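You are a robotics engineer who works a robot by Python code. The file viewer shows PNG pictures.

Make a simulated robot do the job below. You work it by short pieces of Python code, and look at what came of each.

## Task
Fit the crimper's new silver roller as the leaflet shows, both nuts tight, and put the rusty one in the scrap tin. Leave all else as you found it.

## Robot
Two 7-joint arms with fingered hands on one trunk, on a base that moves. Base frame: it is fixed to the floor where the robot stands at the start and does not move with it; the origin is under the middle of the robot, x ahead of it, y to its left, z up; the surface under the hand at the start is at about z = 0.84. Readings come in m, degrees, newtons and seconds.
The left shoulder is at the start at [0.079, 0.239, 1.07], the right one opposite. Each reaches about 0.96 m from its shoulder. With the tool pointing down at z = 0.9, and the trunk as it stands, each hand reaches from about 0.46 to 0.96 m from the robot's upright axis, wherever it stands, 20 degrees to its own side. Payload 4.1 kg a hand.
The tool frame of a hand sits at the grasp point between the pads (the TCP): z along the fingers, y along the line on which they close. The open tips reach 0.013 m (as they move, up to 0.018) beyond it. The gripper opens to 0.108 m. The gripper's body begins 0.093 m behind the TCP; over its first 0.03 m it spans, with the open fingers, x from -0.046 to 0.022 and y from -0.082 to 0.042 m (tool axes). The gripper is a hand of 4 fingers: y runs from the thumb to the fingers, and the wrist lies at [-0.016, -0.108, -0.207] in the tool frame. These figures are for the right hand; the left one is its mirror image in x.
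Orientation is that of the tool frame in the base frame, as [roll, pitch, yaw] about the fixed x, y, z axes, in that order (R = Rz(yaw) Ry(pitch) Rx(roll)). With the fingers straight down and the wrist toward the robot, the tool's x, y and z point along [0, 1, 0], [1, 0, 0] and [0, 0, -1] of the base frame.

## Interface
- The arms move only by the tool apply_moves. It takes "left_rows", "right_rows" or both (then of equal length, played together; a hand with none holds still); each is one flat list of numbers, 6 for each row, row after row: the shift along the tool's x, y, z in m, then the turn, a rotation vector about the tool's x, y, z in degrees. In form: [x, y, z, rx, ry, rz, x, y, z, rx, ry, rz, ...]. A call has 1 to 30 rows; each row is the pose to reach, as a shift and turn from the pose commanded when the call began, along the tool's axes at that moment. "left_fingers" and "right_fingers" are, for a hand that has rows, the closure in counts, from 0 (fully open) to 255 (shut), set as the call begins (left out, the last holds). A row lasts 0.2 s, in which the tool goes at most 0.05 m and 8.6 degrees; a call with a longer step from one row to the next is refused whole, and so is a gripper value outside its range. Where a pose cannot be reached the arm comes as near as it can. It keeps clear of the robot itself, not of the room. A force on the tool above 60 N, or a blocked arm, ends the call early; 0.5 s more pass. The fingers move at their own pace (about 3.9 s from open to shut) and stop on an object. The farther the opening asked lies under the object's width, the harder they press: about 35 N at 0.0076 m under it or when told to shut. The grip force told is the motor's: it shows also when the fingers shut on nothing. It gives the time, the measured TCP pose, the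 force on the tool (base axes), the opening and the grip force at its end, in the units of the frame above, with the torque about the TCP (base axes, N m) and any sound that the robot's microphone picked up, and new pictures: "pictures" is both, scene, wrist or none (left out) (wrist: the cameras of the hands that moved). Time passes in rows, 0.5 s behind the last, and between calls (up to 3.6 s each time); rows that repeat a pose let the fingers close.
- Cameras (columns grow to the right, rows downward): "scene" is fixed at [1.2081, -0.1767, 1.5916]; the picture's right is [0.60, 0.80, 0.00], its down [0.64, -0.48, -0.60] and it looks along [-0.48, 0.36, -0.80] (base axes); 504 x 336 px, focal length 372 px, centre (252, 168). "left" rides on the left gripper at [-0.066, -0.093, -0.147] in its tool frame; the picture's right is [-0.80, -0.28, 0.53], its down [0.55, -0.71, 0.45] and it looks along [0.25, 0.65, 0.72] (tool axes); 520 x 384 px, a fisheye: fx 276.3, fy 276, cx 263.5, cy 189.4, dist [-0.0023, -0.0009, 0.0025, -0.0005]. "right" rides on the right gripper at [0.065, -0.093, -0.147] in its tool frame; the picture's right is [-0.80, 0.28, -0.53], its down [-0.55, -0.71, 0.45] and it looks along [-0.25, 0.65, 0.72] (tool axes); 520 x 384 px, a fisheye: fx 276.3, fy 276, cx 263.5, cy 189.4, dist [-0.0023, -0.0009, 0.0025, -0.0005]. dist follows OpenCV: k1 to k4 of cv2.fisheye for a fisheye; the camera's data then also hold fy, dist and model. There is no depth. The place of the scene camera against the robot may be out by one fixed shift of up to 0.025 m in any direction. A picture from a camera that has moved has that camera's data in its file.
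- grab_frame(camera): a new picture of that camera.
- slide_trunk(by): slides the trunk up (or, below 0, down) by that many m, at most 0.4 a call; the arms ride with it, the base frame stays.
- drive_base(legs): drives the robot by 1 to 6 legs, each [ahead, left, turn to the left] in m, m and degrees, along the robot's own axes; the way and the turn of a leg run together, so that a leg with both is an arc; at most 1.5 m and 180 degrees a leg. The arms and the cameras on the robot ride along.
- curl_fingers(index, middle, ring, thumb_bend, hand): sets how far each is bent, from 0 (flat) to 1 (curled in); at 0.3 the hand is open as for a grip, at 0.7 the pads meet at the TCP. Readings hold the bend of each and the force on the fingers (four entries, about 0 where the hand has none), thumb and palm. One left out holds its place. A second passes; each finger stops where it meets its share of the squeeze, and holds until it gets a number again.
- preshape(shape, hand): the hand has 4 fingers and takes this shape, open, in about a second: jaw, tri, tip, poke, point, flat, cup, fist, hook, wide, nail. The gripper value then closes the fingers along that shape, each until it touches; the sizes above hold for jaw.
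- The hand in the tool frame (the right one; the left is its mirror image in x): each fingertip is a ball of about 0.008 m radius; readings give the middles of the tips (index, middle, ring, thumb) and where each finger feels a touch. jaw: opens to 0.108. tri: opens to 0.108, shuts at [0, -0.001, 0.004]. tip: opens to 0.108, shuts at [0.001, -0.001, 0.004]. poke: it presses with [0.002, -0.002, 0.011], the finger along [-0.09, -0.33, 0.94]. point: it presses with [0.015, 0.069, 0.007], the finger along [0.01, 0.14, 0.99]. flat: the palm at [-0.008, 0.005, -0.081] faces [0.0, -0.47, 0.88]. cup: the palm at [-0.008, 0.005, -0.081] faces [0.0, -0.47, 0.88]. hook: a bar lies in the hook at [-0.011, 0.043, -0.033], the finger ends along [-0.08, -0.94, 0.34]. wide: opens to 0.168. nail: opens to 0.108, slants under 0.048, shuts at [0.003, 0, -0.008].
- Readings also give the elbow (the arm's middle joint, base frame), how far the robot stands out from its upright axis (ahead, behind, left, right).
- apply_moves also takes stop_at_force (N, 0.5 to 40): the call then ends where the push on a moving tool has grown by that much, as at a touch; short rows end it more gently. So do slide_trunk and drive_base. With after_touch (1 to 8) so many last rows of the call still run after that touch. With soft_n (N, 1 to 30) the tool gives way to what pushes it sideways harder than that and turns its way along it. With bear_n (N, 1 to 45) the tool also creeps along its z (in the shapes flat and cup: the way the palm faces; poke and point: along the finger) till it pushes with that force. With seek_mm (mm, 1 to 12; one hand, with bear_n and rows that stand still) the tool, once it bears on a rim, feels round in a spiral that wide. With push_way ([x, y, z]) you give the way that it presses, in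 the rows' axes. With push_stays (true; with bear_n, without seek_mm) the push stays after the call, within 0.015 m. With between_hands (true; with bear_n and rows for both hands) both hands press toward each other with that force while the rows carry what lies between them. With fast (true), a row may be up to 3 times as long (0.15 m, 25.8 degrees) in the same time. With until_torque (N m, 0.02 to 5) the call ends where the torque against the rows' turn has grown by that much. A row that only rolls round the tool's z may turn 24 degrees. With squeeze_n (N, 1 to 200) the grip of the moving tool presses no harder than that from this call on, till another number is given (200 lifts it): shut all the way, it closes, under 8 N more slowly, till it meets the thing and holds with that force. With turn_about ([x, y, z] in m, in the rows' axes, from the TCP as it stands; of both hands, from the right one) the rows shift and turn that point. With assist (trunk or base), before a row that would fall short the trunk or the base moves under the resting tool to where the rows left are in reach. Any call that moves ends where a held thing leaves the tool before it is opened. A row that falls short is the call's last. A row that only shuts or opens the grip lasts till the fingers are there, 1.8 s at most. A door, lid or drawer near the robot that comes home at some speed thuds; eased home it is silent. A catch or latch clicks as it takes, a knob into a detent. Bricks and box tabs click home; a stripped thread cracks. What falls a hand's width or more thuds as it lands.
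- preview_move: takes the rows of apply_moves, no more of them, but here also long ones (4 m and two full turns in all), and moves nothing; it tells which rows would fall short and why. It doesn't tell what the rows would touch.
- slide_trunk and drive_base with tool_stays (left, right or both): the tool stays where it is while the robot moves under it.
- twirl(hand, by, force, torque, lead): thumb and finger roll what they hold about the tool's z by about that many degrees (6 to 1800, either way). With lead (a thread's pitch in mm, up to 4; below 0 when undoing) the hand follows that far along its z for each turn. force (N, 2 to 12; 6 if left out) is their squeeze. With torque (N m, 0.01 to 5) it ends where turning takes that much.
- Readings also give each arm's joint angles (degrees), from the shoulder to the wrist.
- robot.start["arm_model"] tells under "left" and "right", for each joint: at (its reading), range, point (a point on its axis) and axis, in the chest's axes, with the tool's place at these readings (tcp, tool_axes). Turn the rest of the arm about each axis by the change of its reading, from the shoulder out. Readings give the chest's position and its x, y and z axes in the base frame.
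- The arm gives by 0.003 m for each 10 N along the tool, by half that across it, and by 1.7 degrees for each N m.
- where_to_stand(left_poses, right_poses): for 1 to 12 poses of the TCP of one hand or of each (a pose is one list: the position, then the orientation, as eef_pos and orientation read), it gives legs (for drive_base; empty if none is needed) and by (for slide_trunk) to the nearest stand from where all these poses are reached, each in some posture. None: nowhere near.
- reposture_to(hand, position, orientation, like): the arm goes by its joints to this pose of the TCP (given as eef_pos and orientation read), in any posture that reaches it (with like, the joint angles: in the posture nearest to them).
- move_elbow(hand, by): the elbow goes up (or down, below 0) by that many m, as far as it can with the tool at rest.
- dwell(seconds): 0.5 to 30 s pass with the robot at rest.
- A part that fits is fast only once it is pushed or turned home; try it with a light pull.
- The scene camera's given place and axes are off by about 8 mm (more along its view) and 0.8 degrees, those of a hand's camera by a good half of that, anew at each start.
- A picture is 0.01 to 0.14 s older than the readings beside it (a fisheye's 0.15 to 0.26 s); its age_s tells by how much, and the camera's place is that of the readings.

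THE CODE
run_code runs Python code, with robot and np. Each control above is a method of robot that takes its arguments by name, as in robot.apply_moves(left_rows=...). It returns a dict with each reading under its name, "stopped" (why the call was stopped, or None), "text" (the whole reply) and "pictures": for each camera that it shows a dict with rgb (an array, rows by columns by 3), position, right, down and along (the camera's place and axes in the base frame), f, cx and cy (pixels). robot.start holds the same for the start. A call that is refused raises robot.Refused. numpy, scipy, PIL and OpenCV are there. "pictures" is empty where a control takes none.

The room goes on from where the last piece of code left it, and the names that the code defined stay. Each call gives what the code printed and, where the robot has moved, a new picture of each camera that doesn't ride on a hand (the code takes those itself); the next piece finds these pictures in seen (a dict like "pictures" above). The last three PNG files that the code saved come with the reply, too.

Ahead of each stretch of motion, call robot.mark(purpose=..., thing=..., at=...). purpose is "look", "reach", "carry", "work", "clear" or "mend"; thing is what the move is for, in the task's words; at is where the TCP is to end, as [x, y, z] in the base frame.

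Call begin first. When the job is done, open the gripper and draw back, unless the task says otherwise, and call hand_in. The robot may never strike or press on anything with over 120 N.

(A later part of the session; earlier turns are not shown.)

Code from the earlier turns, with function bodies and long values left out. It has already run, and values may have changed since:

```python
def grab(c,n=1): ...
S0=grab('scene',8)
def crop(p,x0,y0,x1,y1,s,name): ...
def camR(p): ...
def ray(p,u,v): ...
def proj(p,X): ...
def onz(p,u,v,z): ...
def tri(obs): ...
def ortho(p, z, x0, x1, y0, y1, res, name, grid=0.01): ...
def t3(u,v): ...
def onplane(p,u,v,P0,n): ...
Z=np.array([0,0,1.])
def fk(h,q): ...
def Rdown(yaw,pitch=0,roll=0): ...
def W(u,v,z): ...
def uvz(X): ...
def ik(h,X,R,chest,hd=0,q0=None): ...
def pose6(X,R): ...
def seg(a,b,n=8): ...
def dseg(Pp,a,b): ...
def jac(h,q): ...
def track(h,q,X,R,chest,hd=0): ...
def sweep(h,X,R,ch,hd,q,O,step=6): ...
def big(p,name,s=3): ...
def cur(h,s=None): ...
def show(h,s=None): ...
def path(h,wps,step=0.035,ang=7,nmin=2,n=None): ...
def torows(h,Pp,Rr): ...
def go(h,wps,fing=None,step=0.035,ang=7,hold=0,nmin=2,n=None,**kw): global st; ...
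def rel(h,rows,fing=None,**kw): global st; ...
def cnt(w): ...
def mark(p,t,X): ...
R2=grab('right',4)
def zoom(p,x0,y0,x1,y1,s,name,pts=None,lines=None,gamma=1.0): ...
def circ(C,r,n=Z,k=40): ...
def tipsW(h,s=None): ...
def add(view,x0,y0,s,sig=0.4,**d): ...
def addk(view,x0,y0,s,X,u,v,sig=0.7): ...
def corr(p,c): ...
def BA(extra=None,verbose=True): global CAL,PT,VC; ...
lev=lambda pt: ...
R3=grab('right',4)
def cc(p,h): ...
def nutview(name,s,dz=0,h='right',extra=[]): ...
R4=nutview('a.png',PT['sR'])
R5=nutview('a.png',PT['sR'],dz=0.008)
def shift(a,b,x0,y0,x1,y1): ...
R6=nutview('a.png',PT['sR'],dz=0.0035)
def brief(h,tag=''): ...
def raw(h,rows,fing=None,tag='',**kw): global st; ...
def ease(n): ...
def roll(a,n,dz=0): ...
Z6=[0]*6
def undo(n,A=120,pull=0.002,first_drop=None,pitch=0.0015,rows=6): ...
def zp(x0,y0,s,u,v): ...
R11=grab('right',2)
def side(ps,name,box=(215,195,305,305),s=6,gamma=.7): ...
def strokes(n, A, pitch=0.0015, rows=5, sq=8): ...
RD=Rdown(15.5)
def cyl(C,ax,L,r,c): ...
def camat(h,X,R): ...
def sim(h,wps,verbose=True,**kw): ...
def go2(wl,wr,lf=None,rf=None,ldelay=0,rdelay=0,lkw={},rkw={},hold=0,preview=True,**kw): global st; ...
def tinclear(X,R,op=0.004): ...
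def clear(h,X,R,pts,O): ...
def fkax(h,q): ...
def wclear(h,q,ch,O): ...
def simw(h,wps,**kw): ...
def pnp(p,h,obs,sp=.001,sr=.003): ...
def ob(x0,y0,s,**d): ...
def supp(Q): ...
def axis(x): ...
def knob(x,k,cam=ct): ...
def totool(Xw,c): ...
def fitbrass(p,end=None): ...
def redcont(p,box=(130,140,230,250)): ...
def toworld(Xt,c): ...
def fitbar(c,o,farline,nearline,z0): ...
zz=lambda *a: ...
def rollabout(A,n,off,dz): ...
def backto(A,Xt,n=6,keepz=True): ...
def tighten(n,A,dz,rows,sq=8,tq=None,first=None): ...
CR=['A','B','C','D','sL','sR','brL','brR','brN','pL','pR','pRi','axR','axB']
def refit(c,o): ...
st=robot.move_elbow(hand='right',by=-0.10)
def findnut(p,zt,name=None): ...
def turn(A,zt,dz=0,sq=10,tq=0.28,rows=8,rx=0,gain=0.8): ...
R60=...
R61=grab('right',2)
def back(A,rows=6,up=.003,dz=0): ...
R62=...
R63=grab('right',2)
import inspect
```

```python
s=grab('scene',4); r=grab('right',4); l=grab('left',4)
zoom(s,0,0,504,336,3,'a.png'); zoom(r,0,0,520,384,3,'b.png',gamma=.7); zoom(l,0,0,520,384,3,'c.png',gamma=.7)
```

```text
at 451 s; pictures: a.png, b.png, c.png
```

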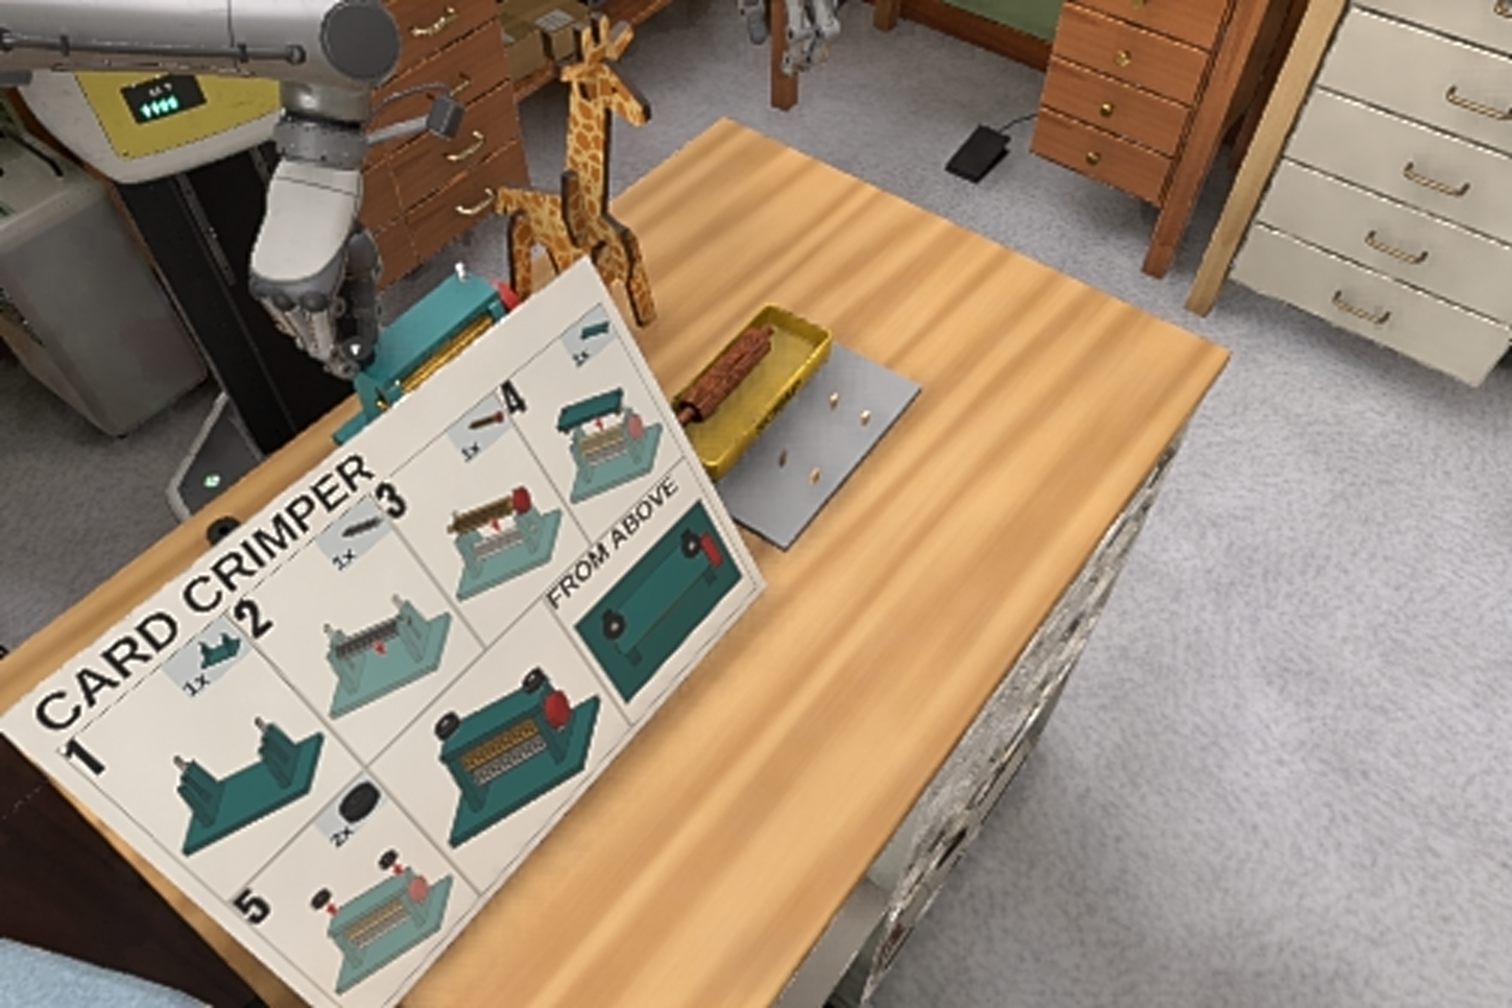

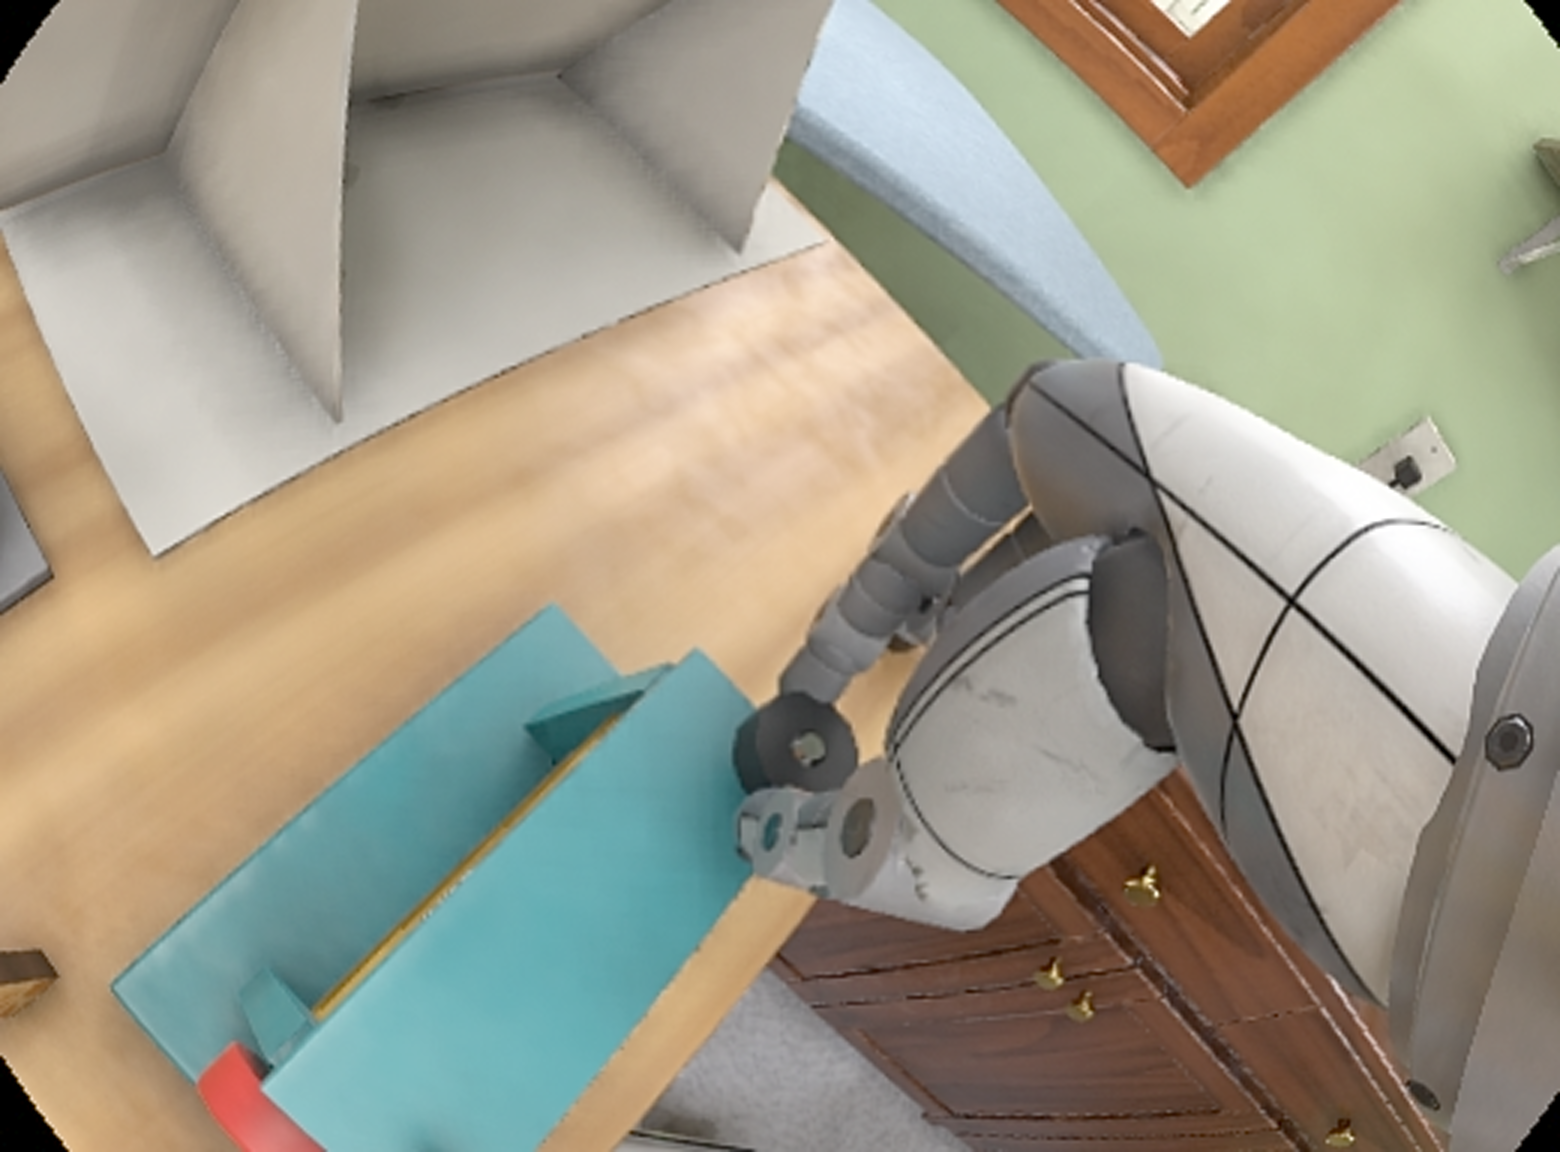

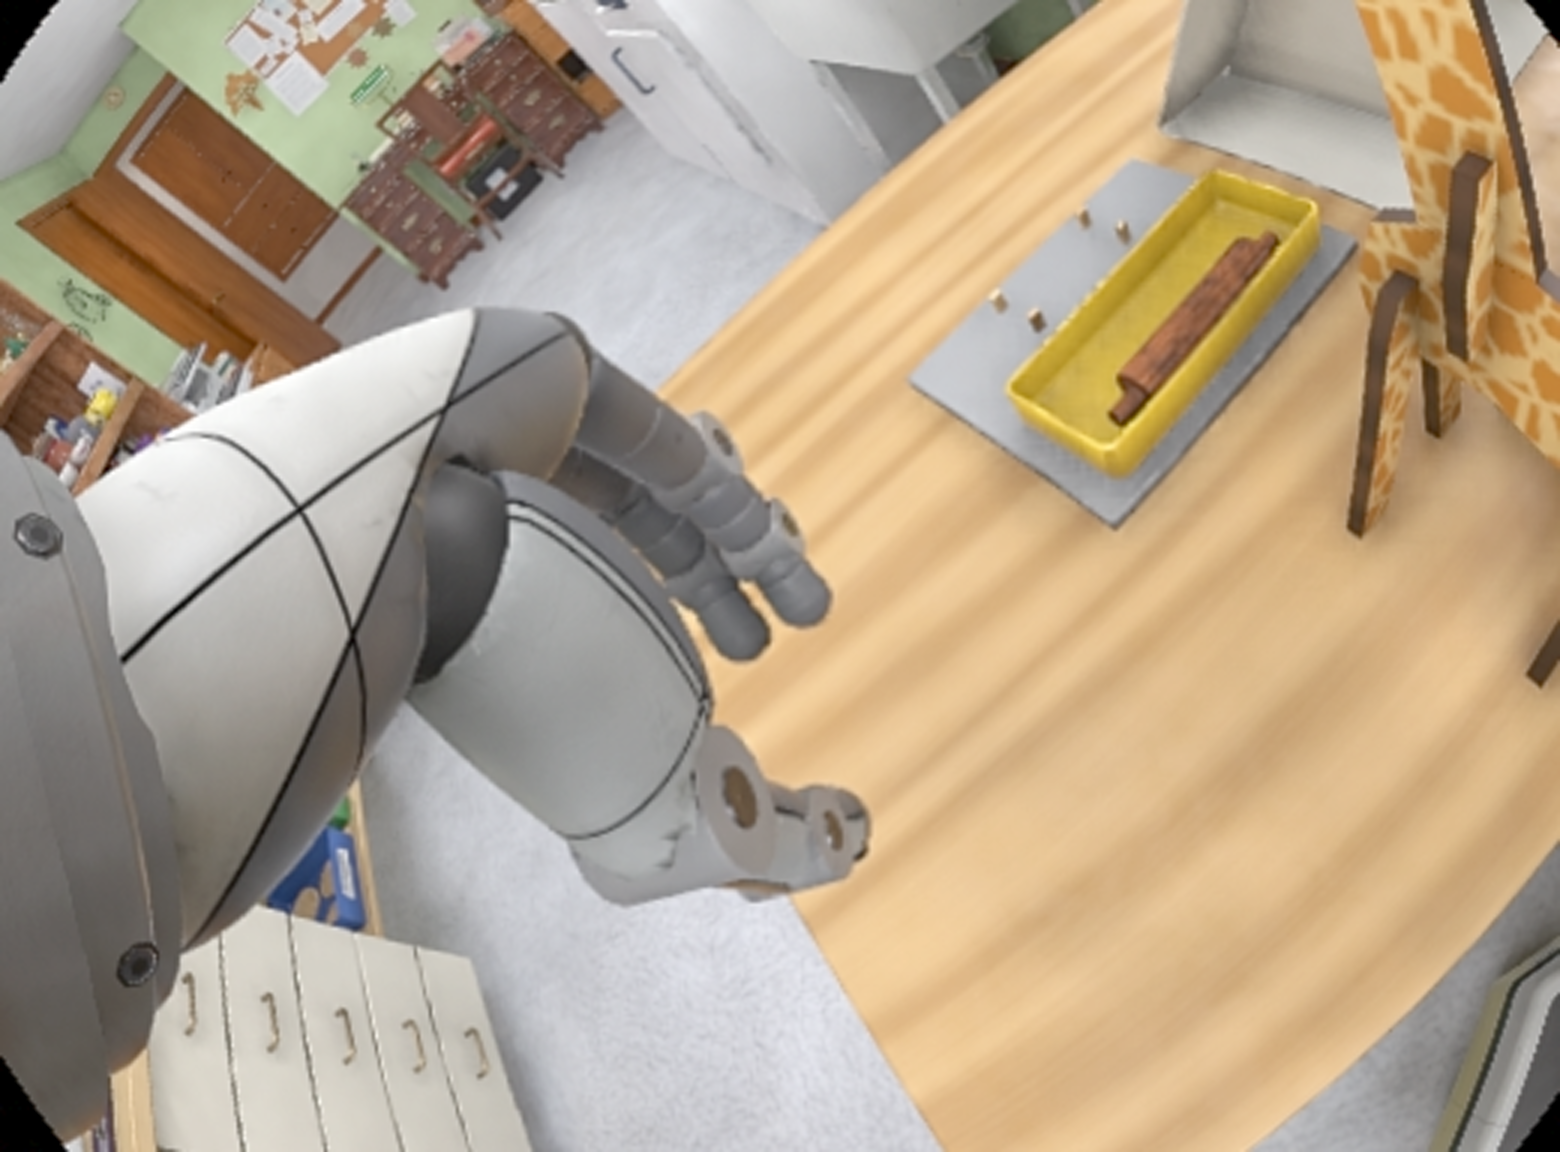

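```python
zoom(r,215,195,315,305,10,'a.png',gamma=.6)
zoom(s,95,65,195,160,12,'b.png',gamma=.8)
zoom(S0,95,65,195,160,12,'c.png',gamma=.8)
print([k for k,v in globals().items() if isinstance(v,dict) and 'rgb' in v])
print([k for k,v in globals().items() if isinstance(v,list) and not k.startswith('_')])
N2=W(0.448,-0.324,0.854)
X,R=cur('right')
wps=[(X+Z*0.012,R),(W(0.46,-0.23,0.955),Rdown(-25)),(N2+Z*0.03,RD)]
simw('right',wps)
```

```text
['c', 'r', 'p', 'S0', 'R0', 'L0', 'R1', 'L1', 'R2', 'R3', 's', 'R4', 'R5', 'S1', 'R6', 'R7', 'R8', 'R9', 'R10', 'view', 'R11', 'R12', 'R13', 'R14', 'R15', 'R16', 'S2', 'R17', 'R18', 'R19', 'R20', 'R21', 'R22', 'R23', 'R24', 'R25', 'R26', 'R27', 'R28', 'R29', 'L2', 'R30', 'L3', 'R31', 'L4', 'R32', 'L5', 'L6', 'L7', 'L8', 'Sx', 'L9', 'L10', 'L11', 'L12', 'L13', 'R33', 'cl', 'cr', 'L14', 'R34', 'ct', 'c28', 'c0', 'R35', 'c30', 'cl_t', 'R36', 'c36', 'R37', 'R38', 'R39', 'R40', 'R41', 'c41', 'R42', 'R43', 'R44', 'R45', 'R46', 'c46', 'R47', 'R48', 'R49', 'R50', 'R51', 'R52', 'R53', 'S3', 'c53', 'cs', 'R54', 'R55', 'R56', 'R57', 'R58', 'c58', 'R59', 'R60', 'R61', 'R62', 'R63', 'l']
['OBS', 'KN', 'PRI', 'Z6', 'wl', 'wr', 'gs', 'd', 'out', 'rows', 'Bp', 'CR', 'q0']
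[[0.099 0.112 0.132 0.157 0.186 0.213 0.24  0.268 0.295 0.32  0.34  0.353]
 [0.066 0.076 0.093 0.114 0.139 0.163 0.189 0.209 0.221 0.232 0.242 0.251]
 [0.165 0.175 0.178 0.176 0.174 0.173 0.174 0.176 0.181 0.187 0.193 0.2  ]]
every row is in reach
at 451 s; pictures: scene, a.png, b.png, c.png
```

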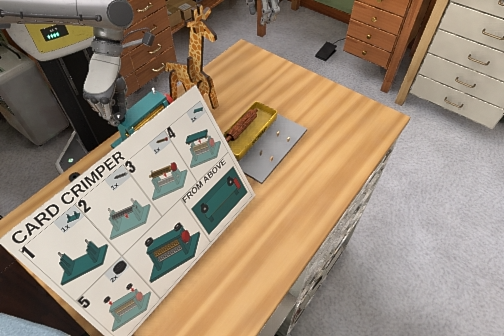

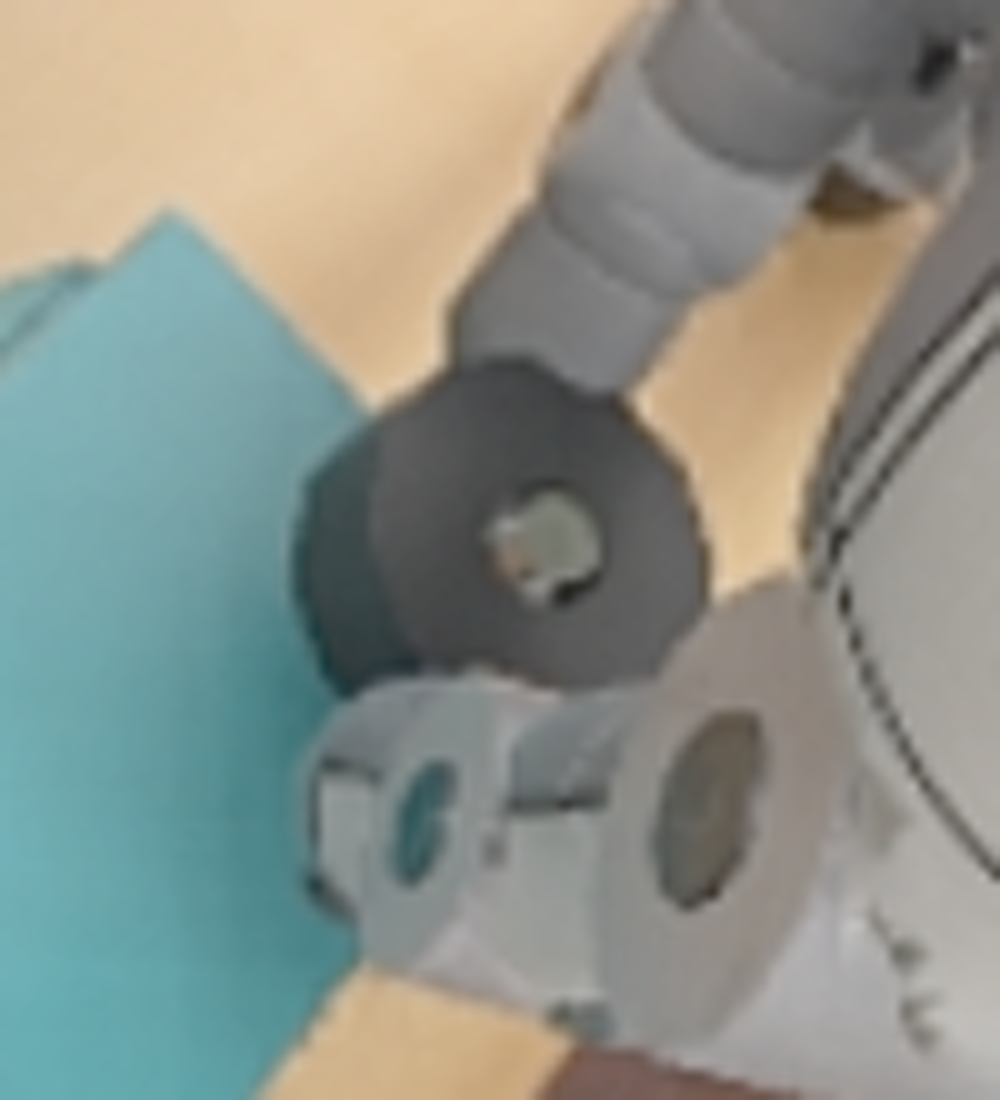

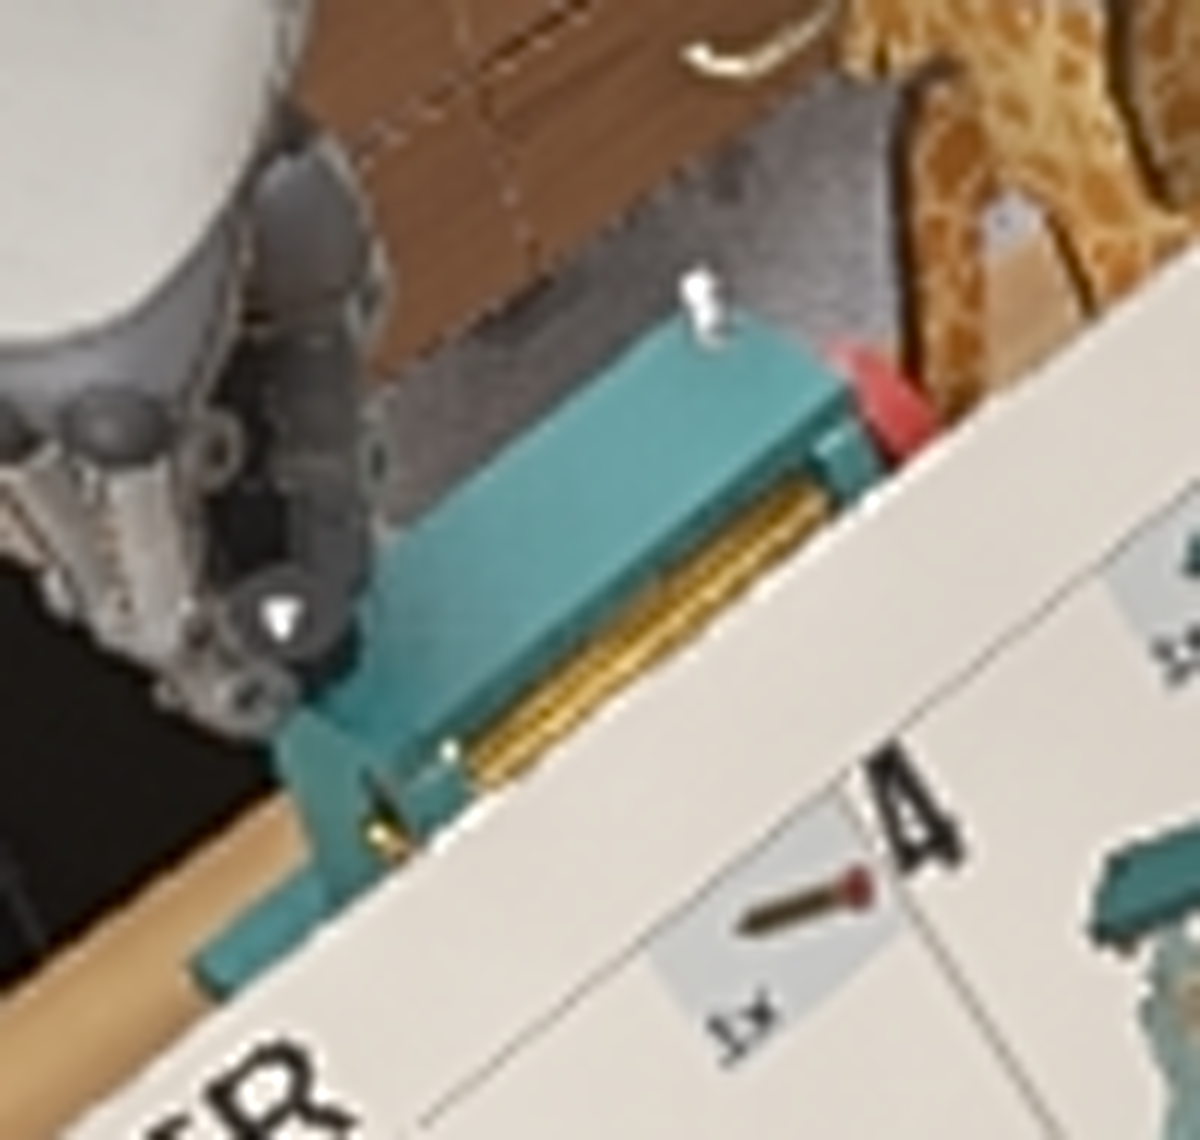

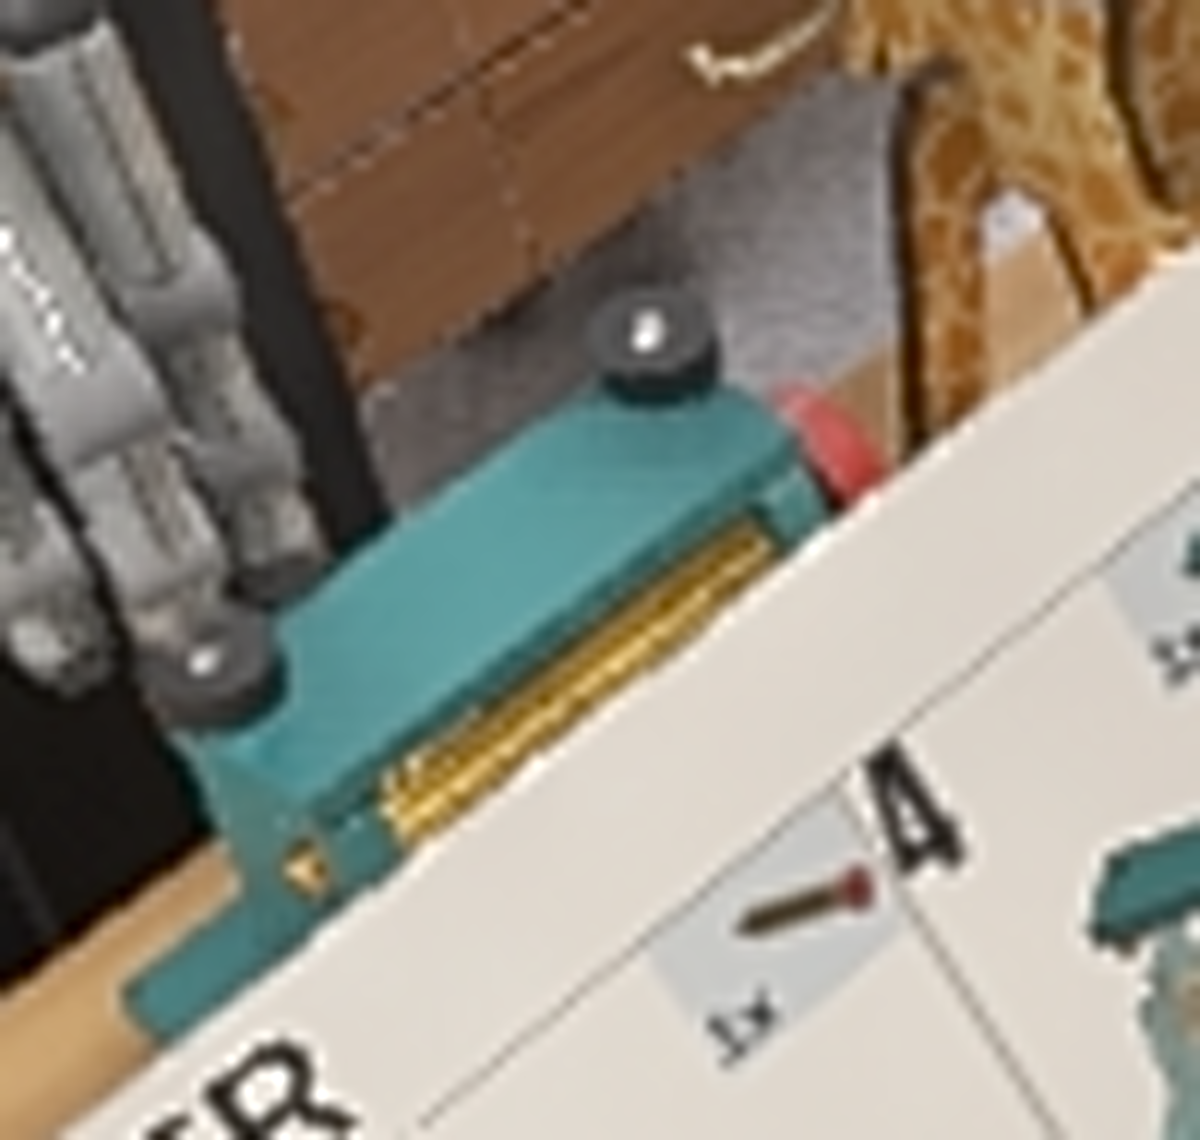

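```python
side([R2,R3,R4],'a.png',box=(205,195,305,305))
side([R5,R6,r],'b.png',box=(205,195,305,305))
side([R61,R62,R63],'c.png',box=(205,195,305,305))
```

```text
at 451 s; pictures: a.png, b.png, c.png
```

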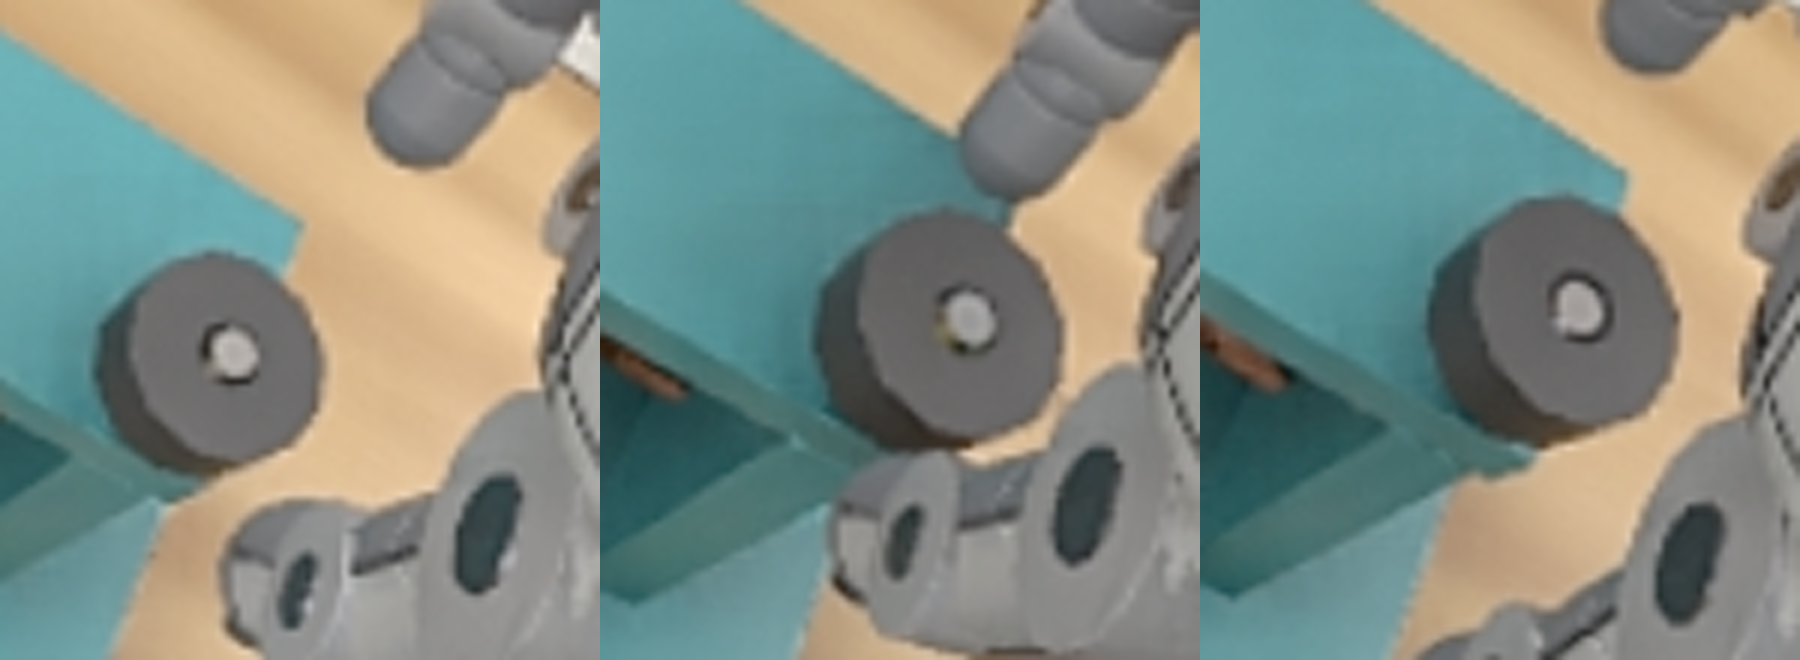

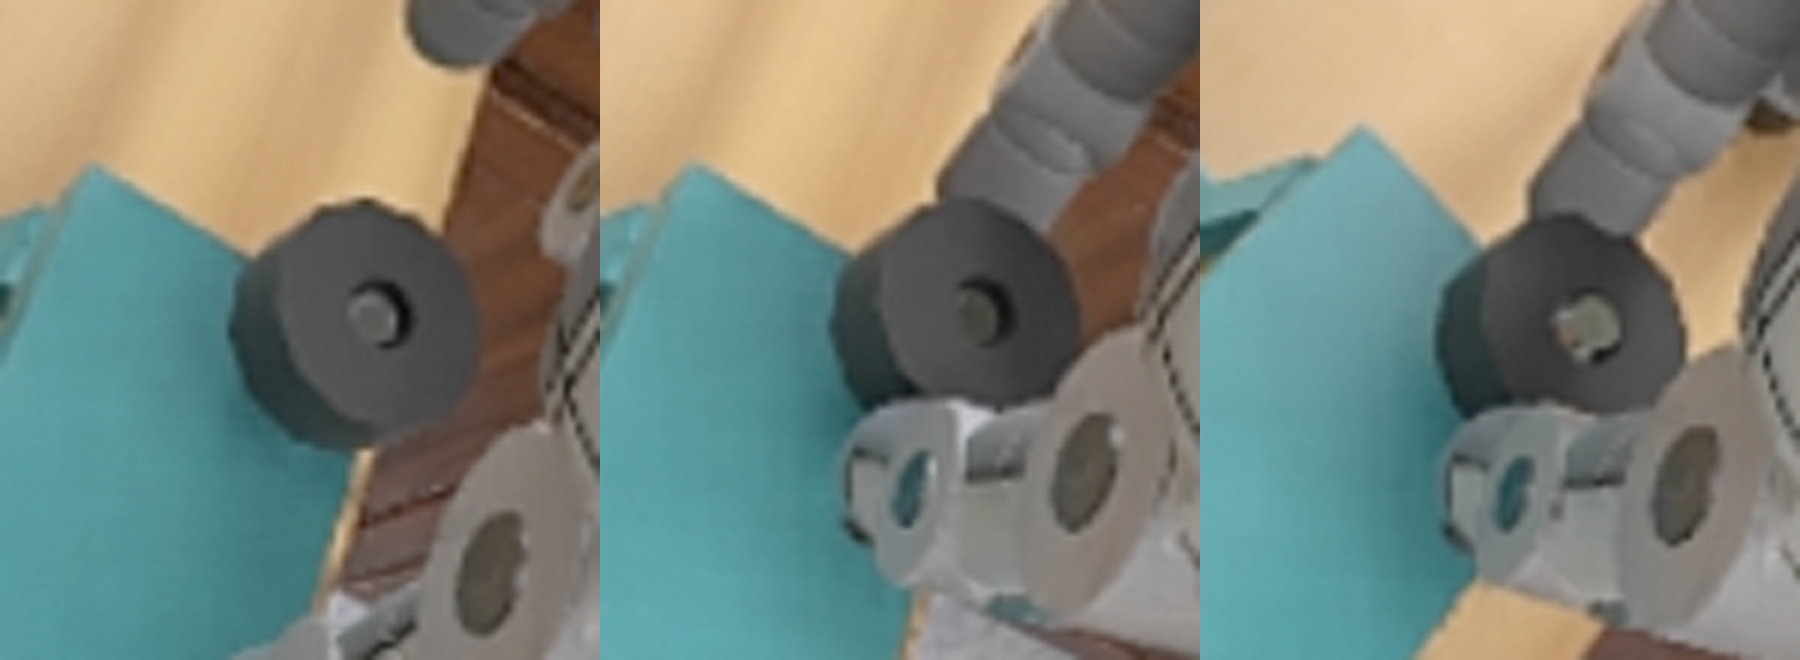

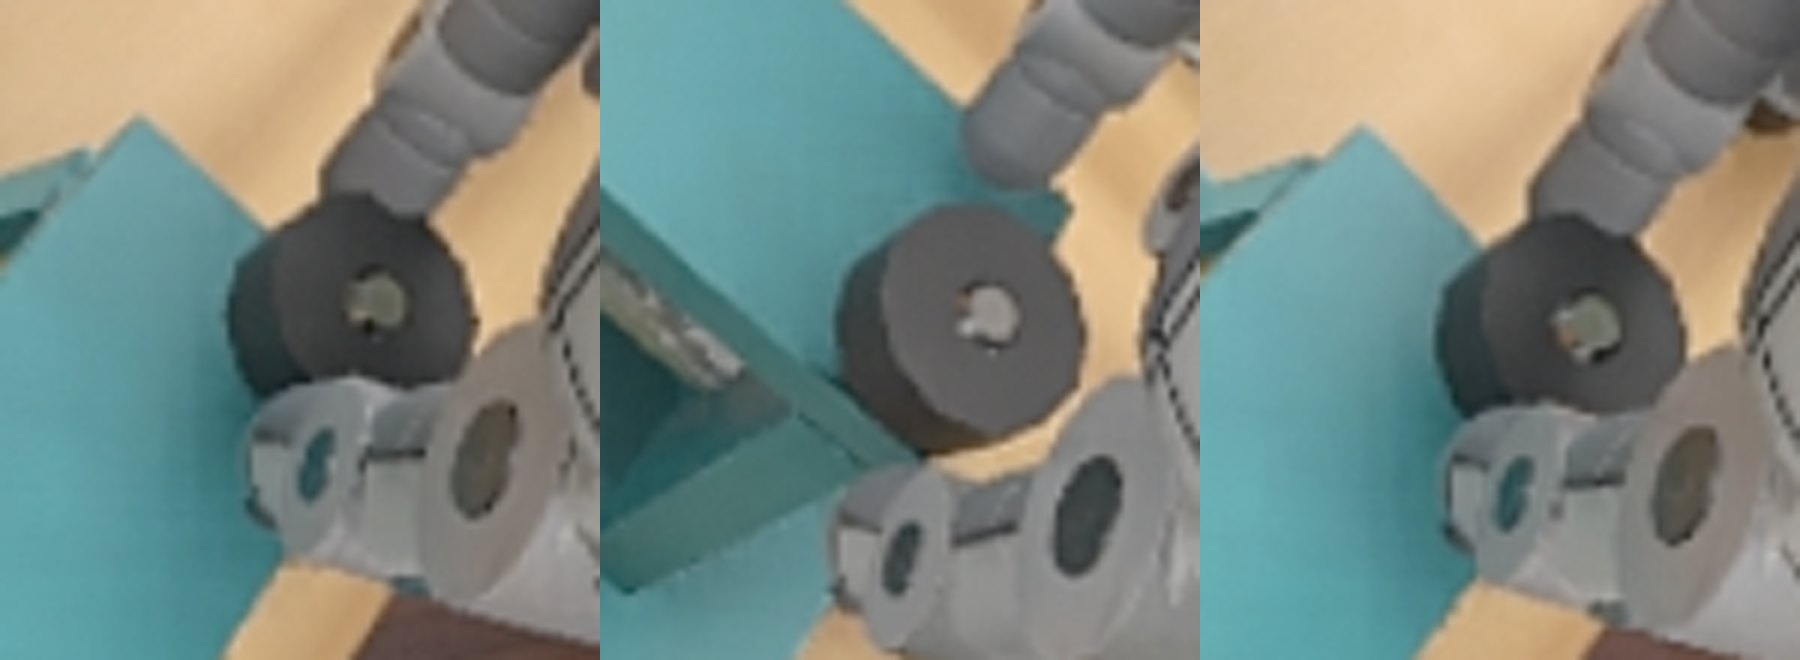

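```python
X,R=cur('right')
N2=W(0.448,-0.324,0.854)
wps=[(X+Z*0.024,R),(W(0.461,-0.215,0.975),Rdown(-32)),(W(0.451,-0.305,0.915),Rdown(5)),(N2+Z*0.018,RD)]
Pp,Rr=path('right',wps,step=0.022,ang=7)
print(uvz(Pp))
rows=list(Z6)+torows('right',Pp,Rr); rows+=rows[-6:]*2
print(robot.preview_move(right_rows=[float(x) for x in rows])['text'].split('\n')[0])
mark('reach','second nut',N2)
st=robot.apply_moves(right_rows=[float(x) for x in rows],right_fingers=cnt(0.042)); show('right')
R64=grab('right',3); c64=cc(R64,'right')
X,R=cur('right'); zt=X[2]-0.854
xy,sc=findnut(R64,zt); print(xy,sc,zt)
zoom(c64,180,180,310,320,8,'a.png',lines=[circ(N2,.0135),circ(X+R@np.r_[xy,zt],.0135)],gamma=.8)
zoom(R11,180,180,310,320,8,'b.png',gamma=.8)
zoom(c64,0,0,520,384,3,'c.png',pts=[PT[n] for n in CR],gamma=.8)
```

```text
[[ 0.466  -0.1701  0.9626]
 [ 0.466  -0.1705  0.9706]
 [ 0.4652 -0.1776  0.9728]
 [ 0.4636 -0.1918  0.9742]
 [ 0.4617 -0.2088  0.9749]
 [ 0.46   -0.2245  0.9738]
 [ 0.4581 -0.2422  0.9672]
 [ 0.4561 -0.2609  0.9562]
 [ 0.4542 -0.2787  0.9426]
 [ 0.4524 -0.2939  0.9282]
 [ 0.451  -0.3053  0.9146]
 [ 0.4498 -0.3135  0.9005]
 [ 0.4488 -0.3197  0.8855]
 [ 0.448  -0.324   0.872 ]]
every row is in reach
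t 455.5 right uvz [ 0.4489 -0.3232  0.8725] ori [-180.0, -0.2, 105.5] F [-0.4 -0.4 -0.8] T [0.01, -0.01, 0.02] w 0.0438 gf 0.1 ff [0.1, 0.0, 0.1, 0.1, 0.0, 0.0] stopped None
   tips [[0.0003, 0.0286, 0.0034], [-0.0099, -0.0035, -0.0513], [-0.027, -0.0074, -0.0595], [-0.0025, -0.0294, 0.0023]] q [97.3, 74.2, -96.8, 117.5, -111.1, 48.9, -119.8] elbow [ 0.13 -0.57  1.21] chest [-0.0469, 0.0011, 1.0697]
   * left_mean force : [-0.3, -0.02, -0.16]
   * right_mean force : [-0.06, 0.2, -0.16]
   * right joints allow a turn about the tool's z of : [330.0, -20.0]
[-0.0008 -0.0012] 30.2 0.018500000000000072
at 456 s; pictures: scene, a.png, b.png, c.png
```

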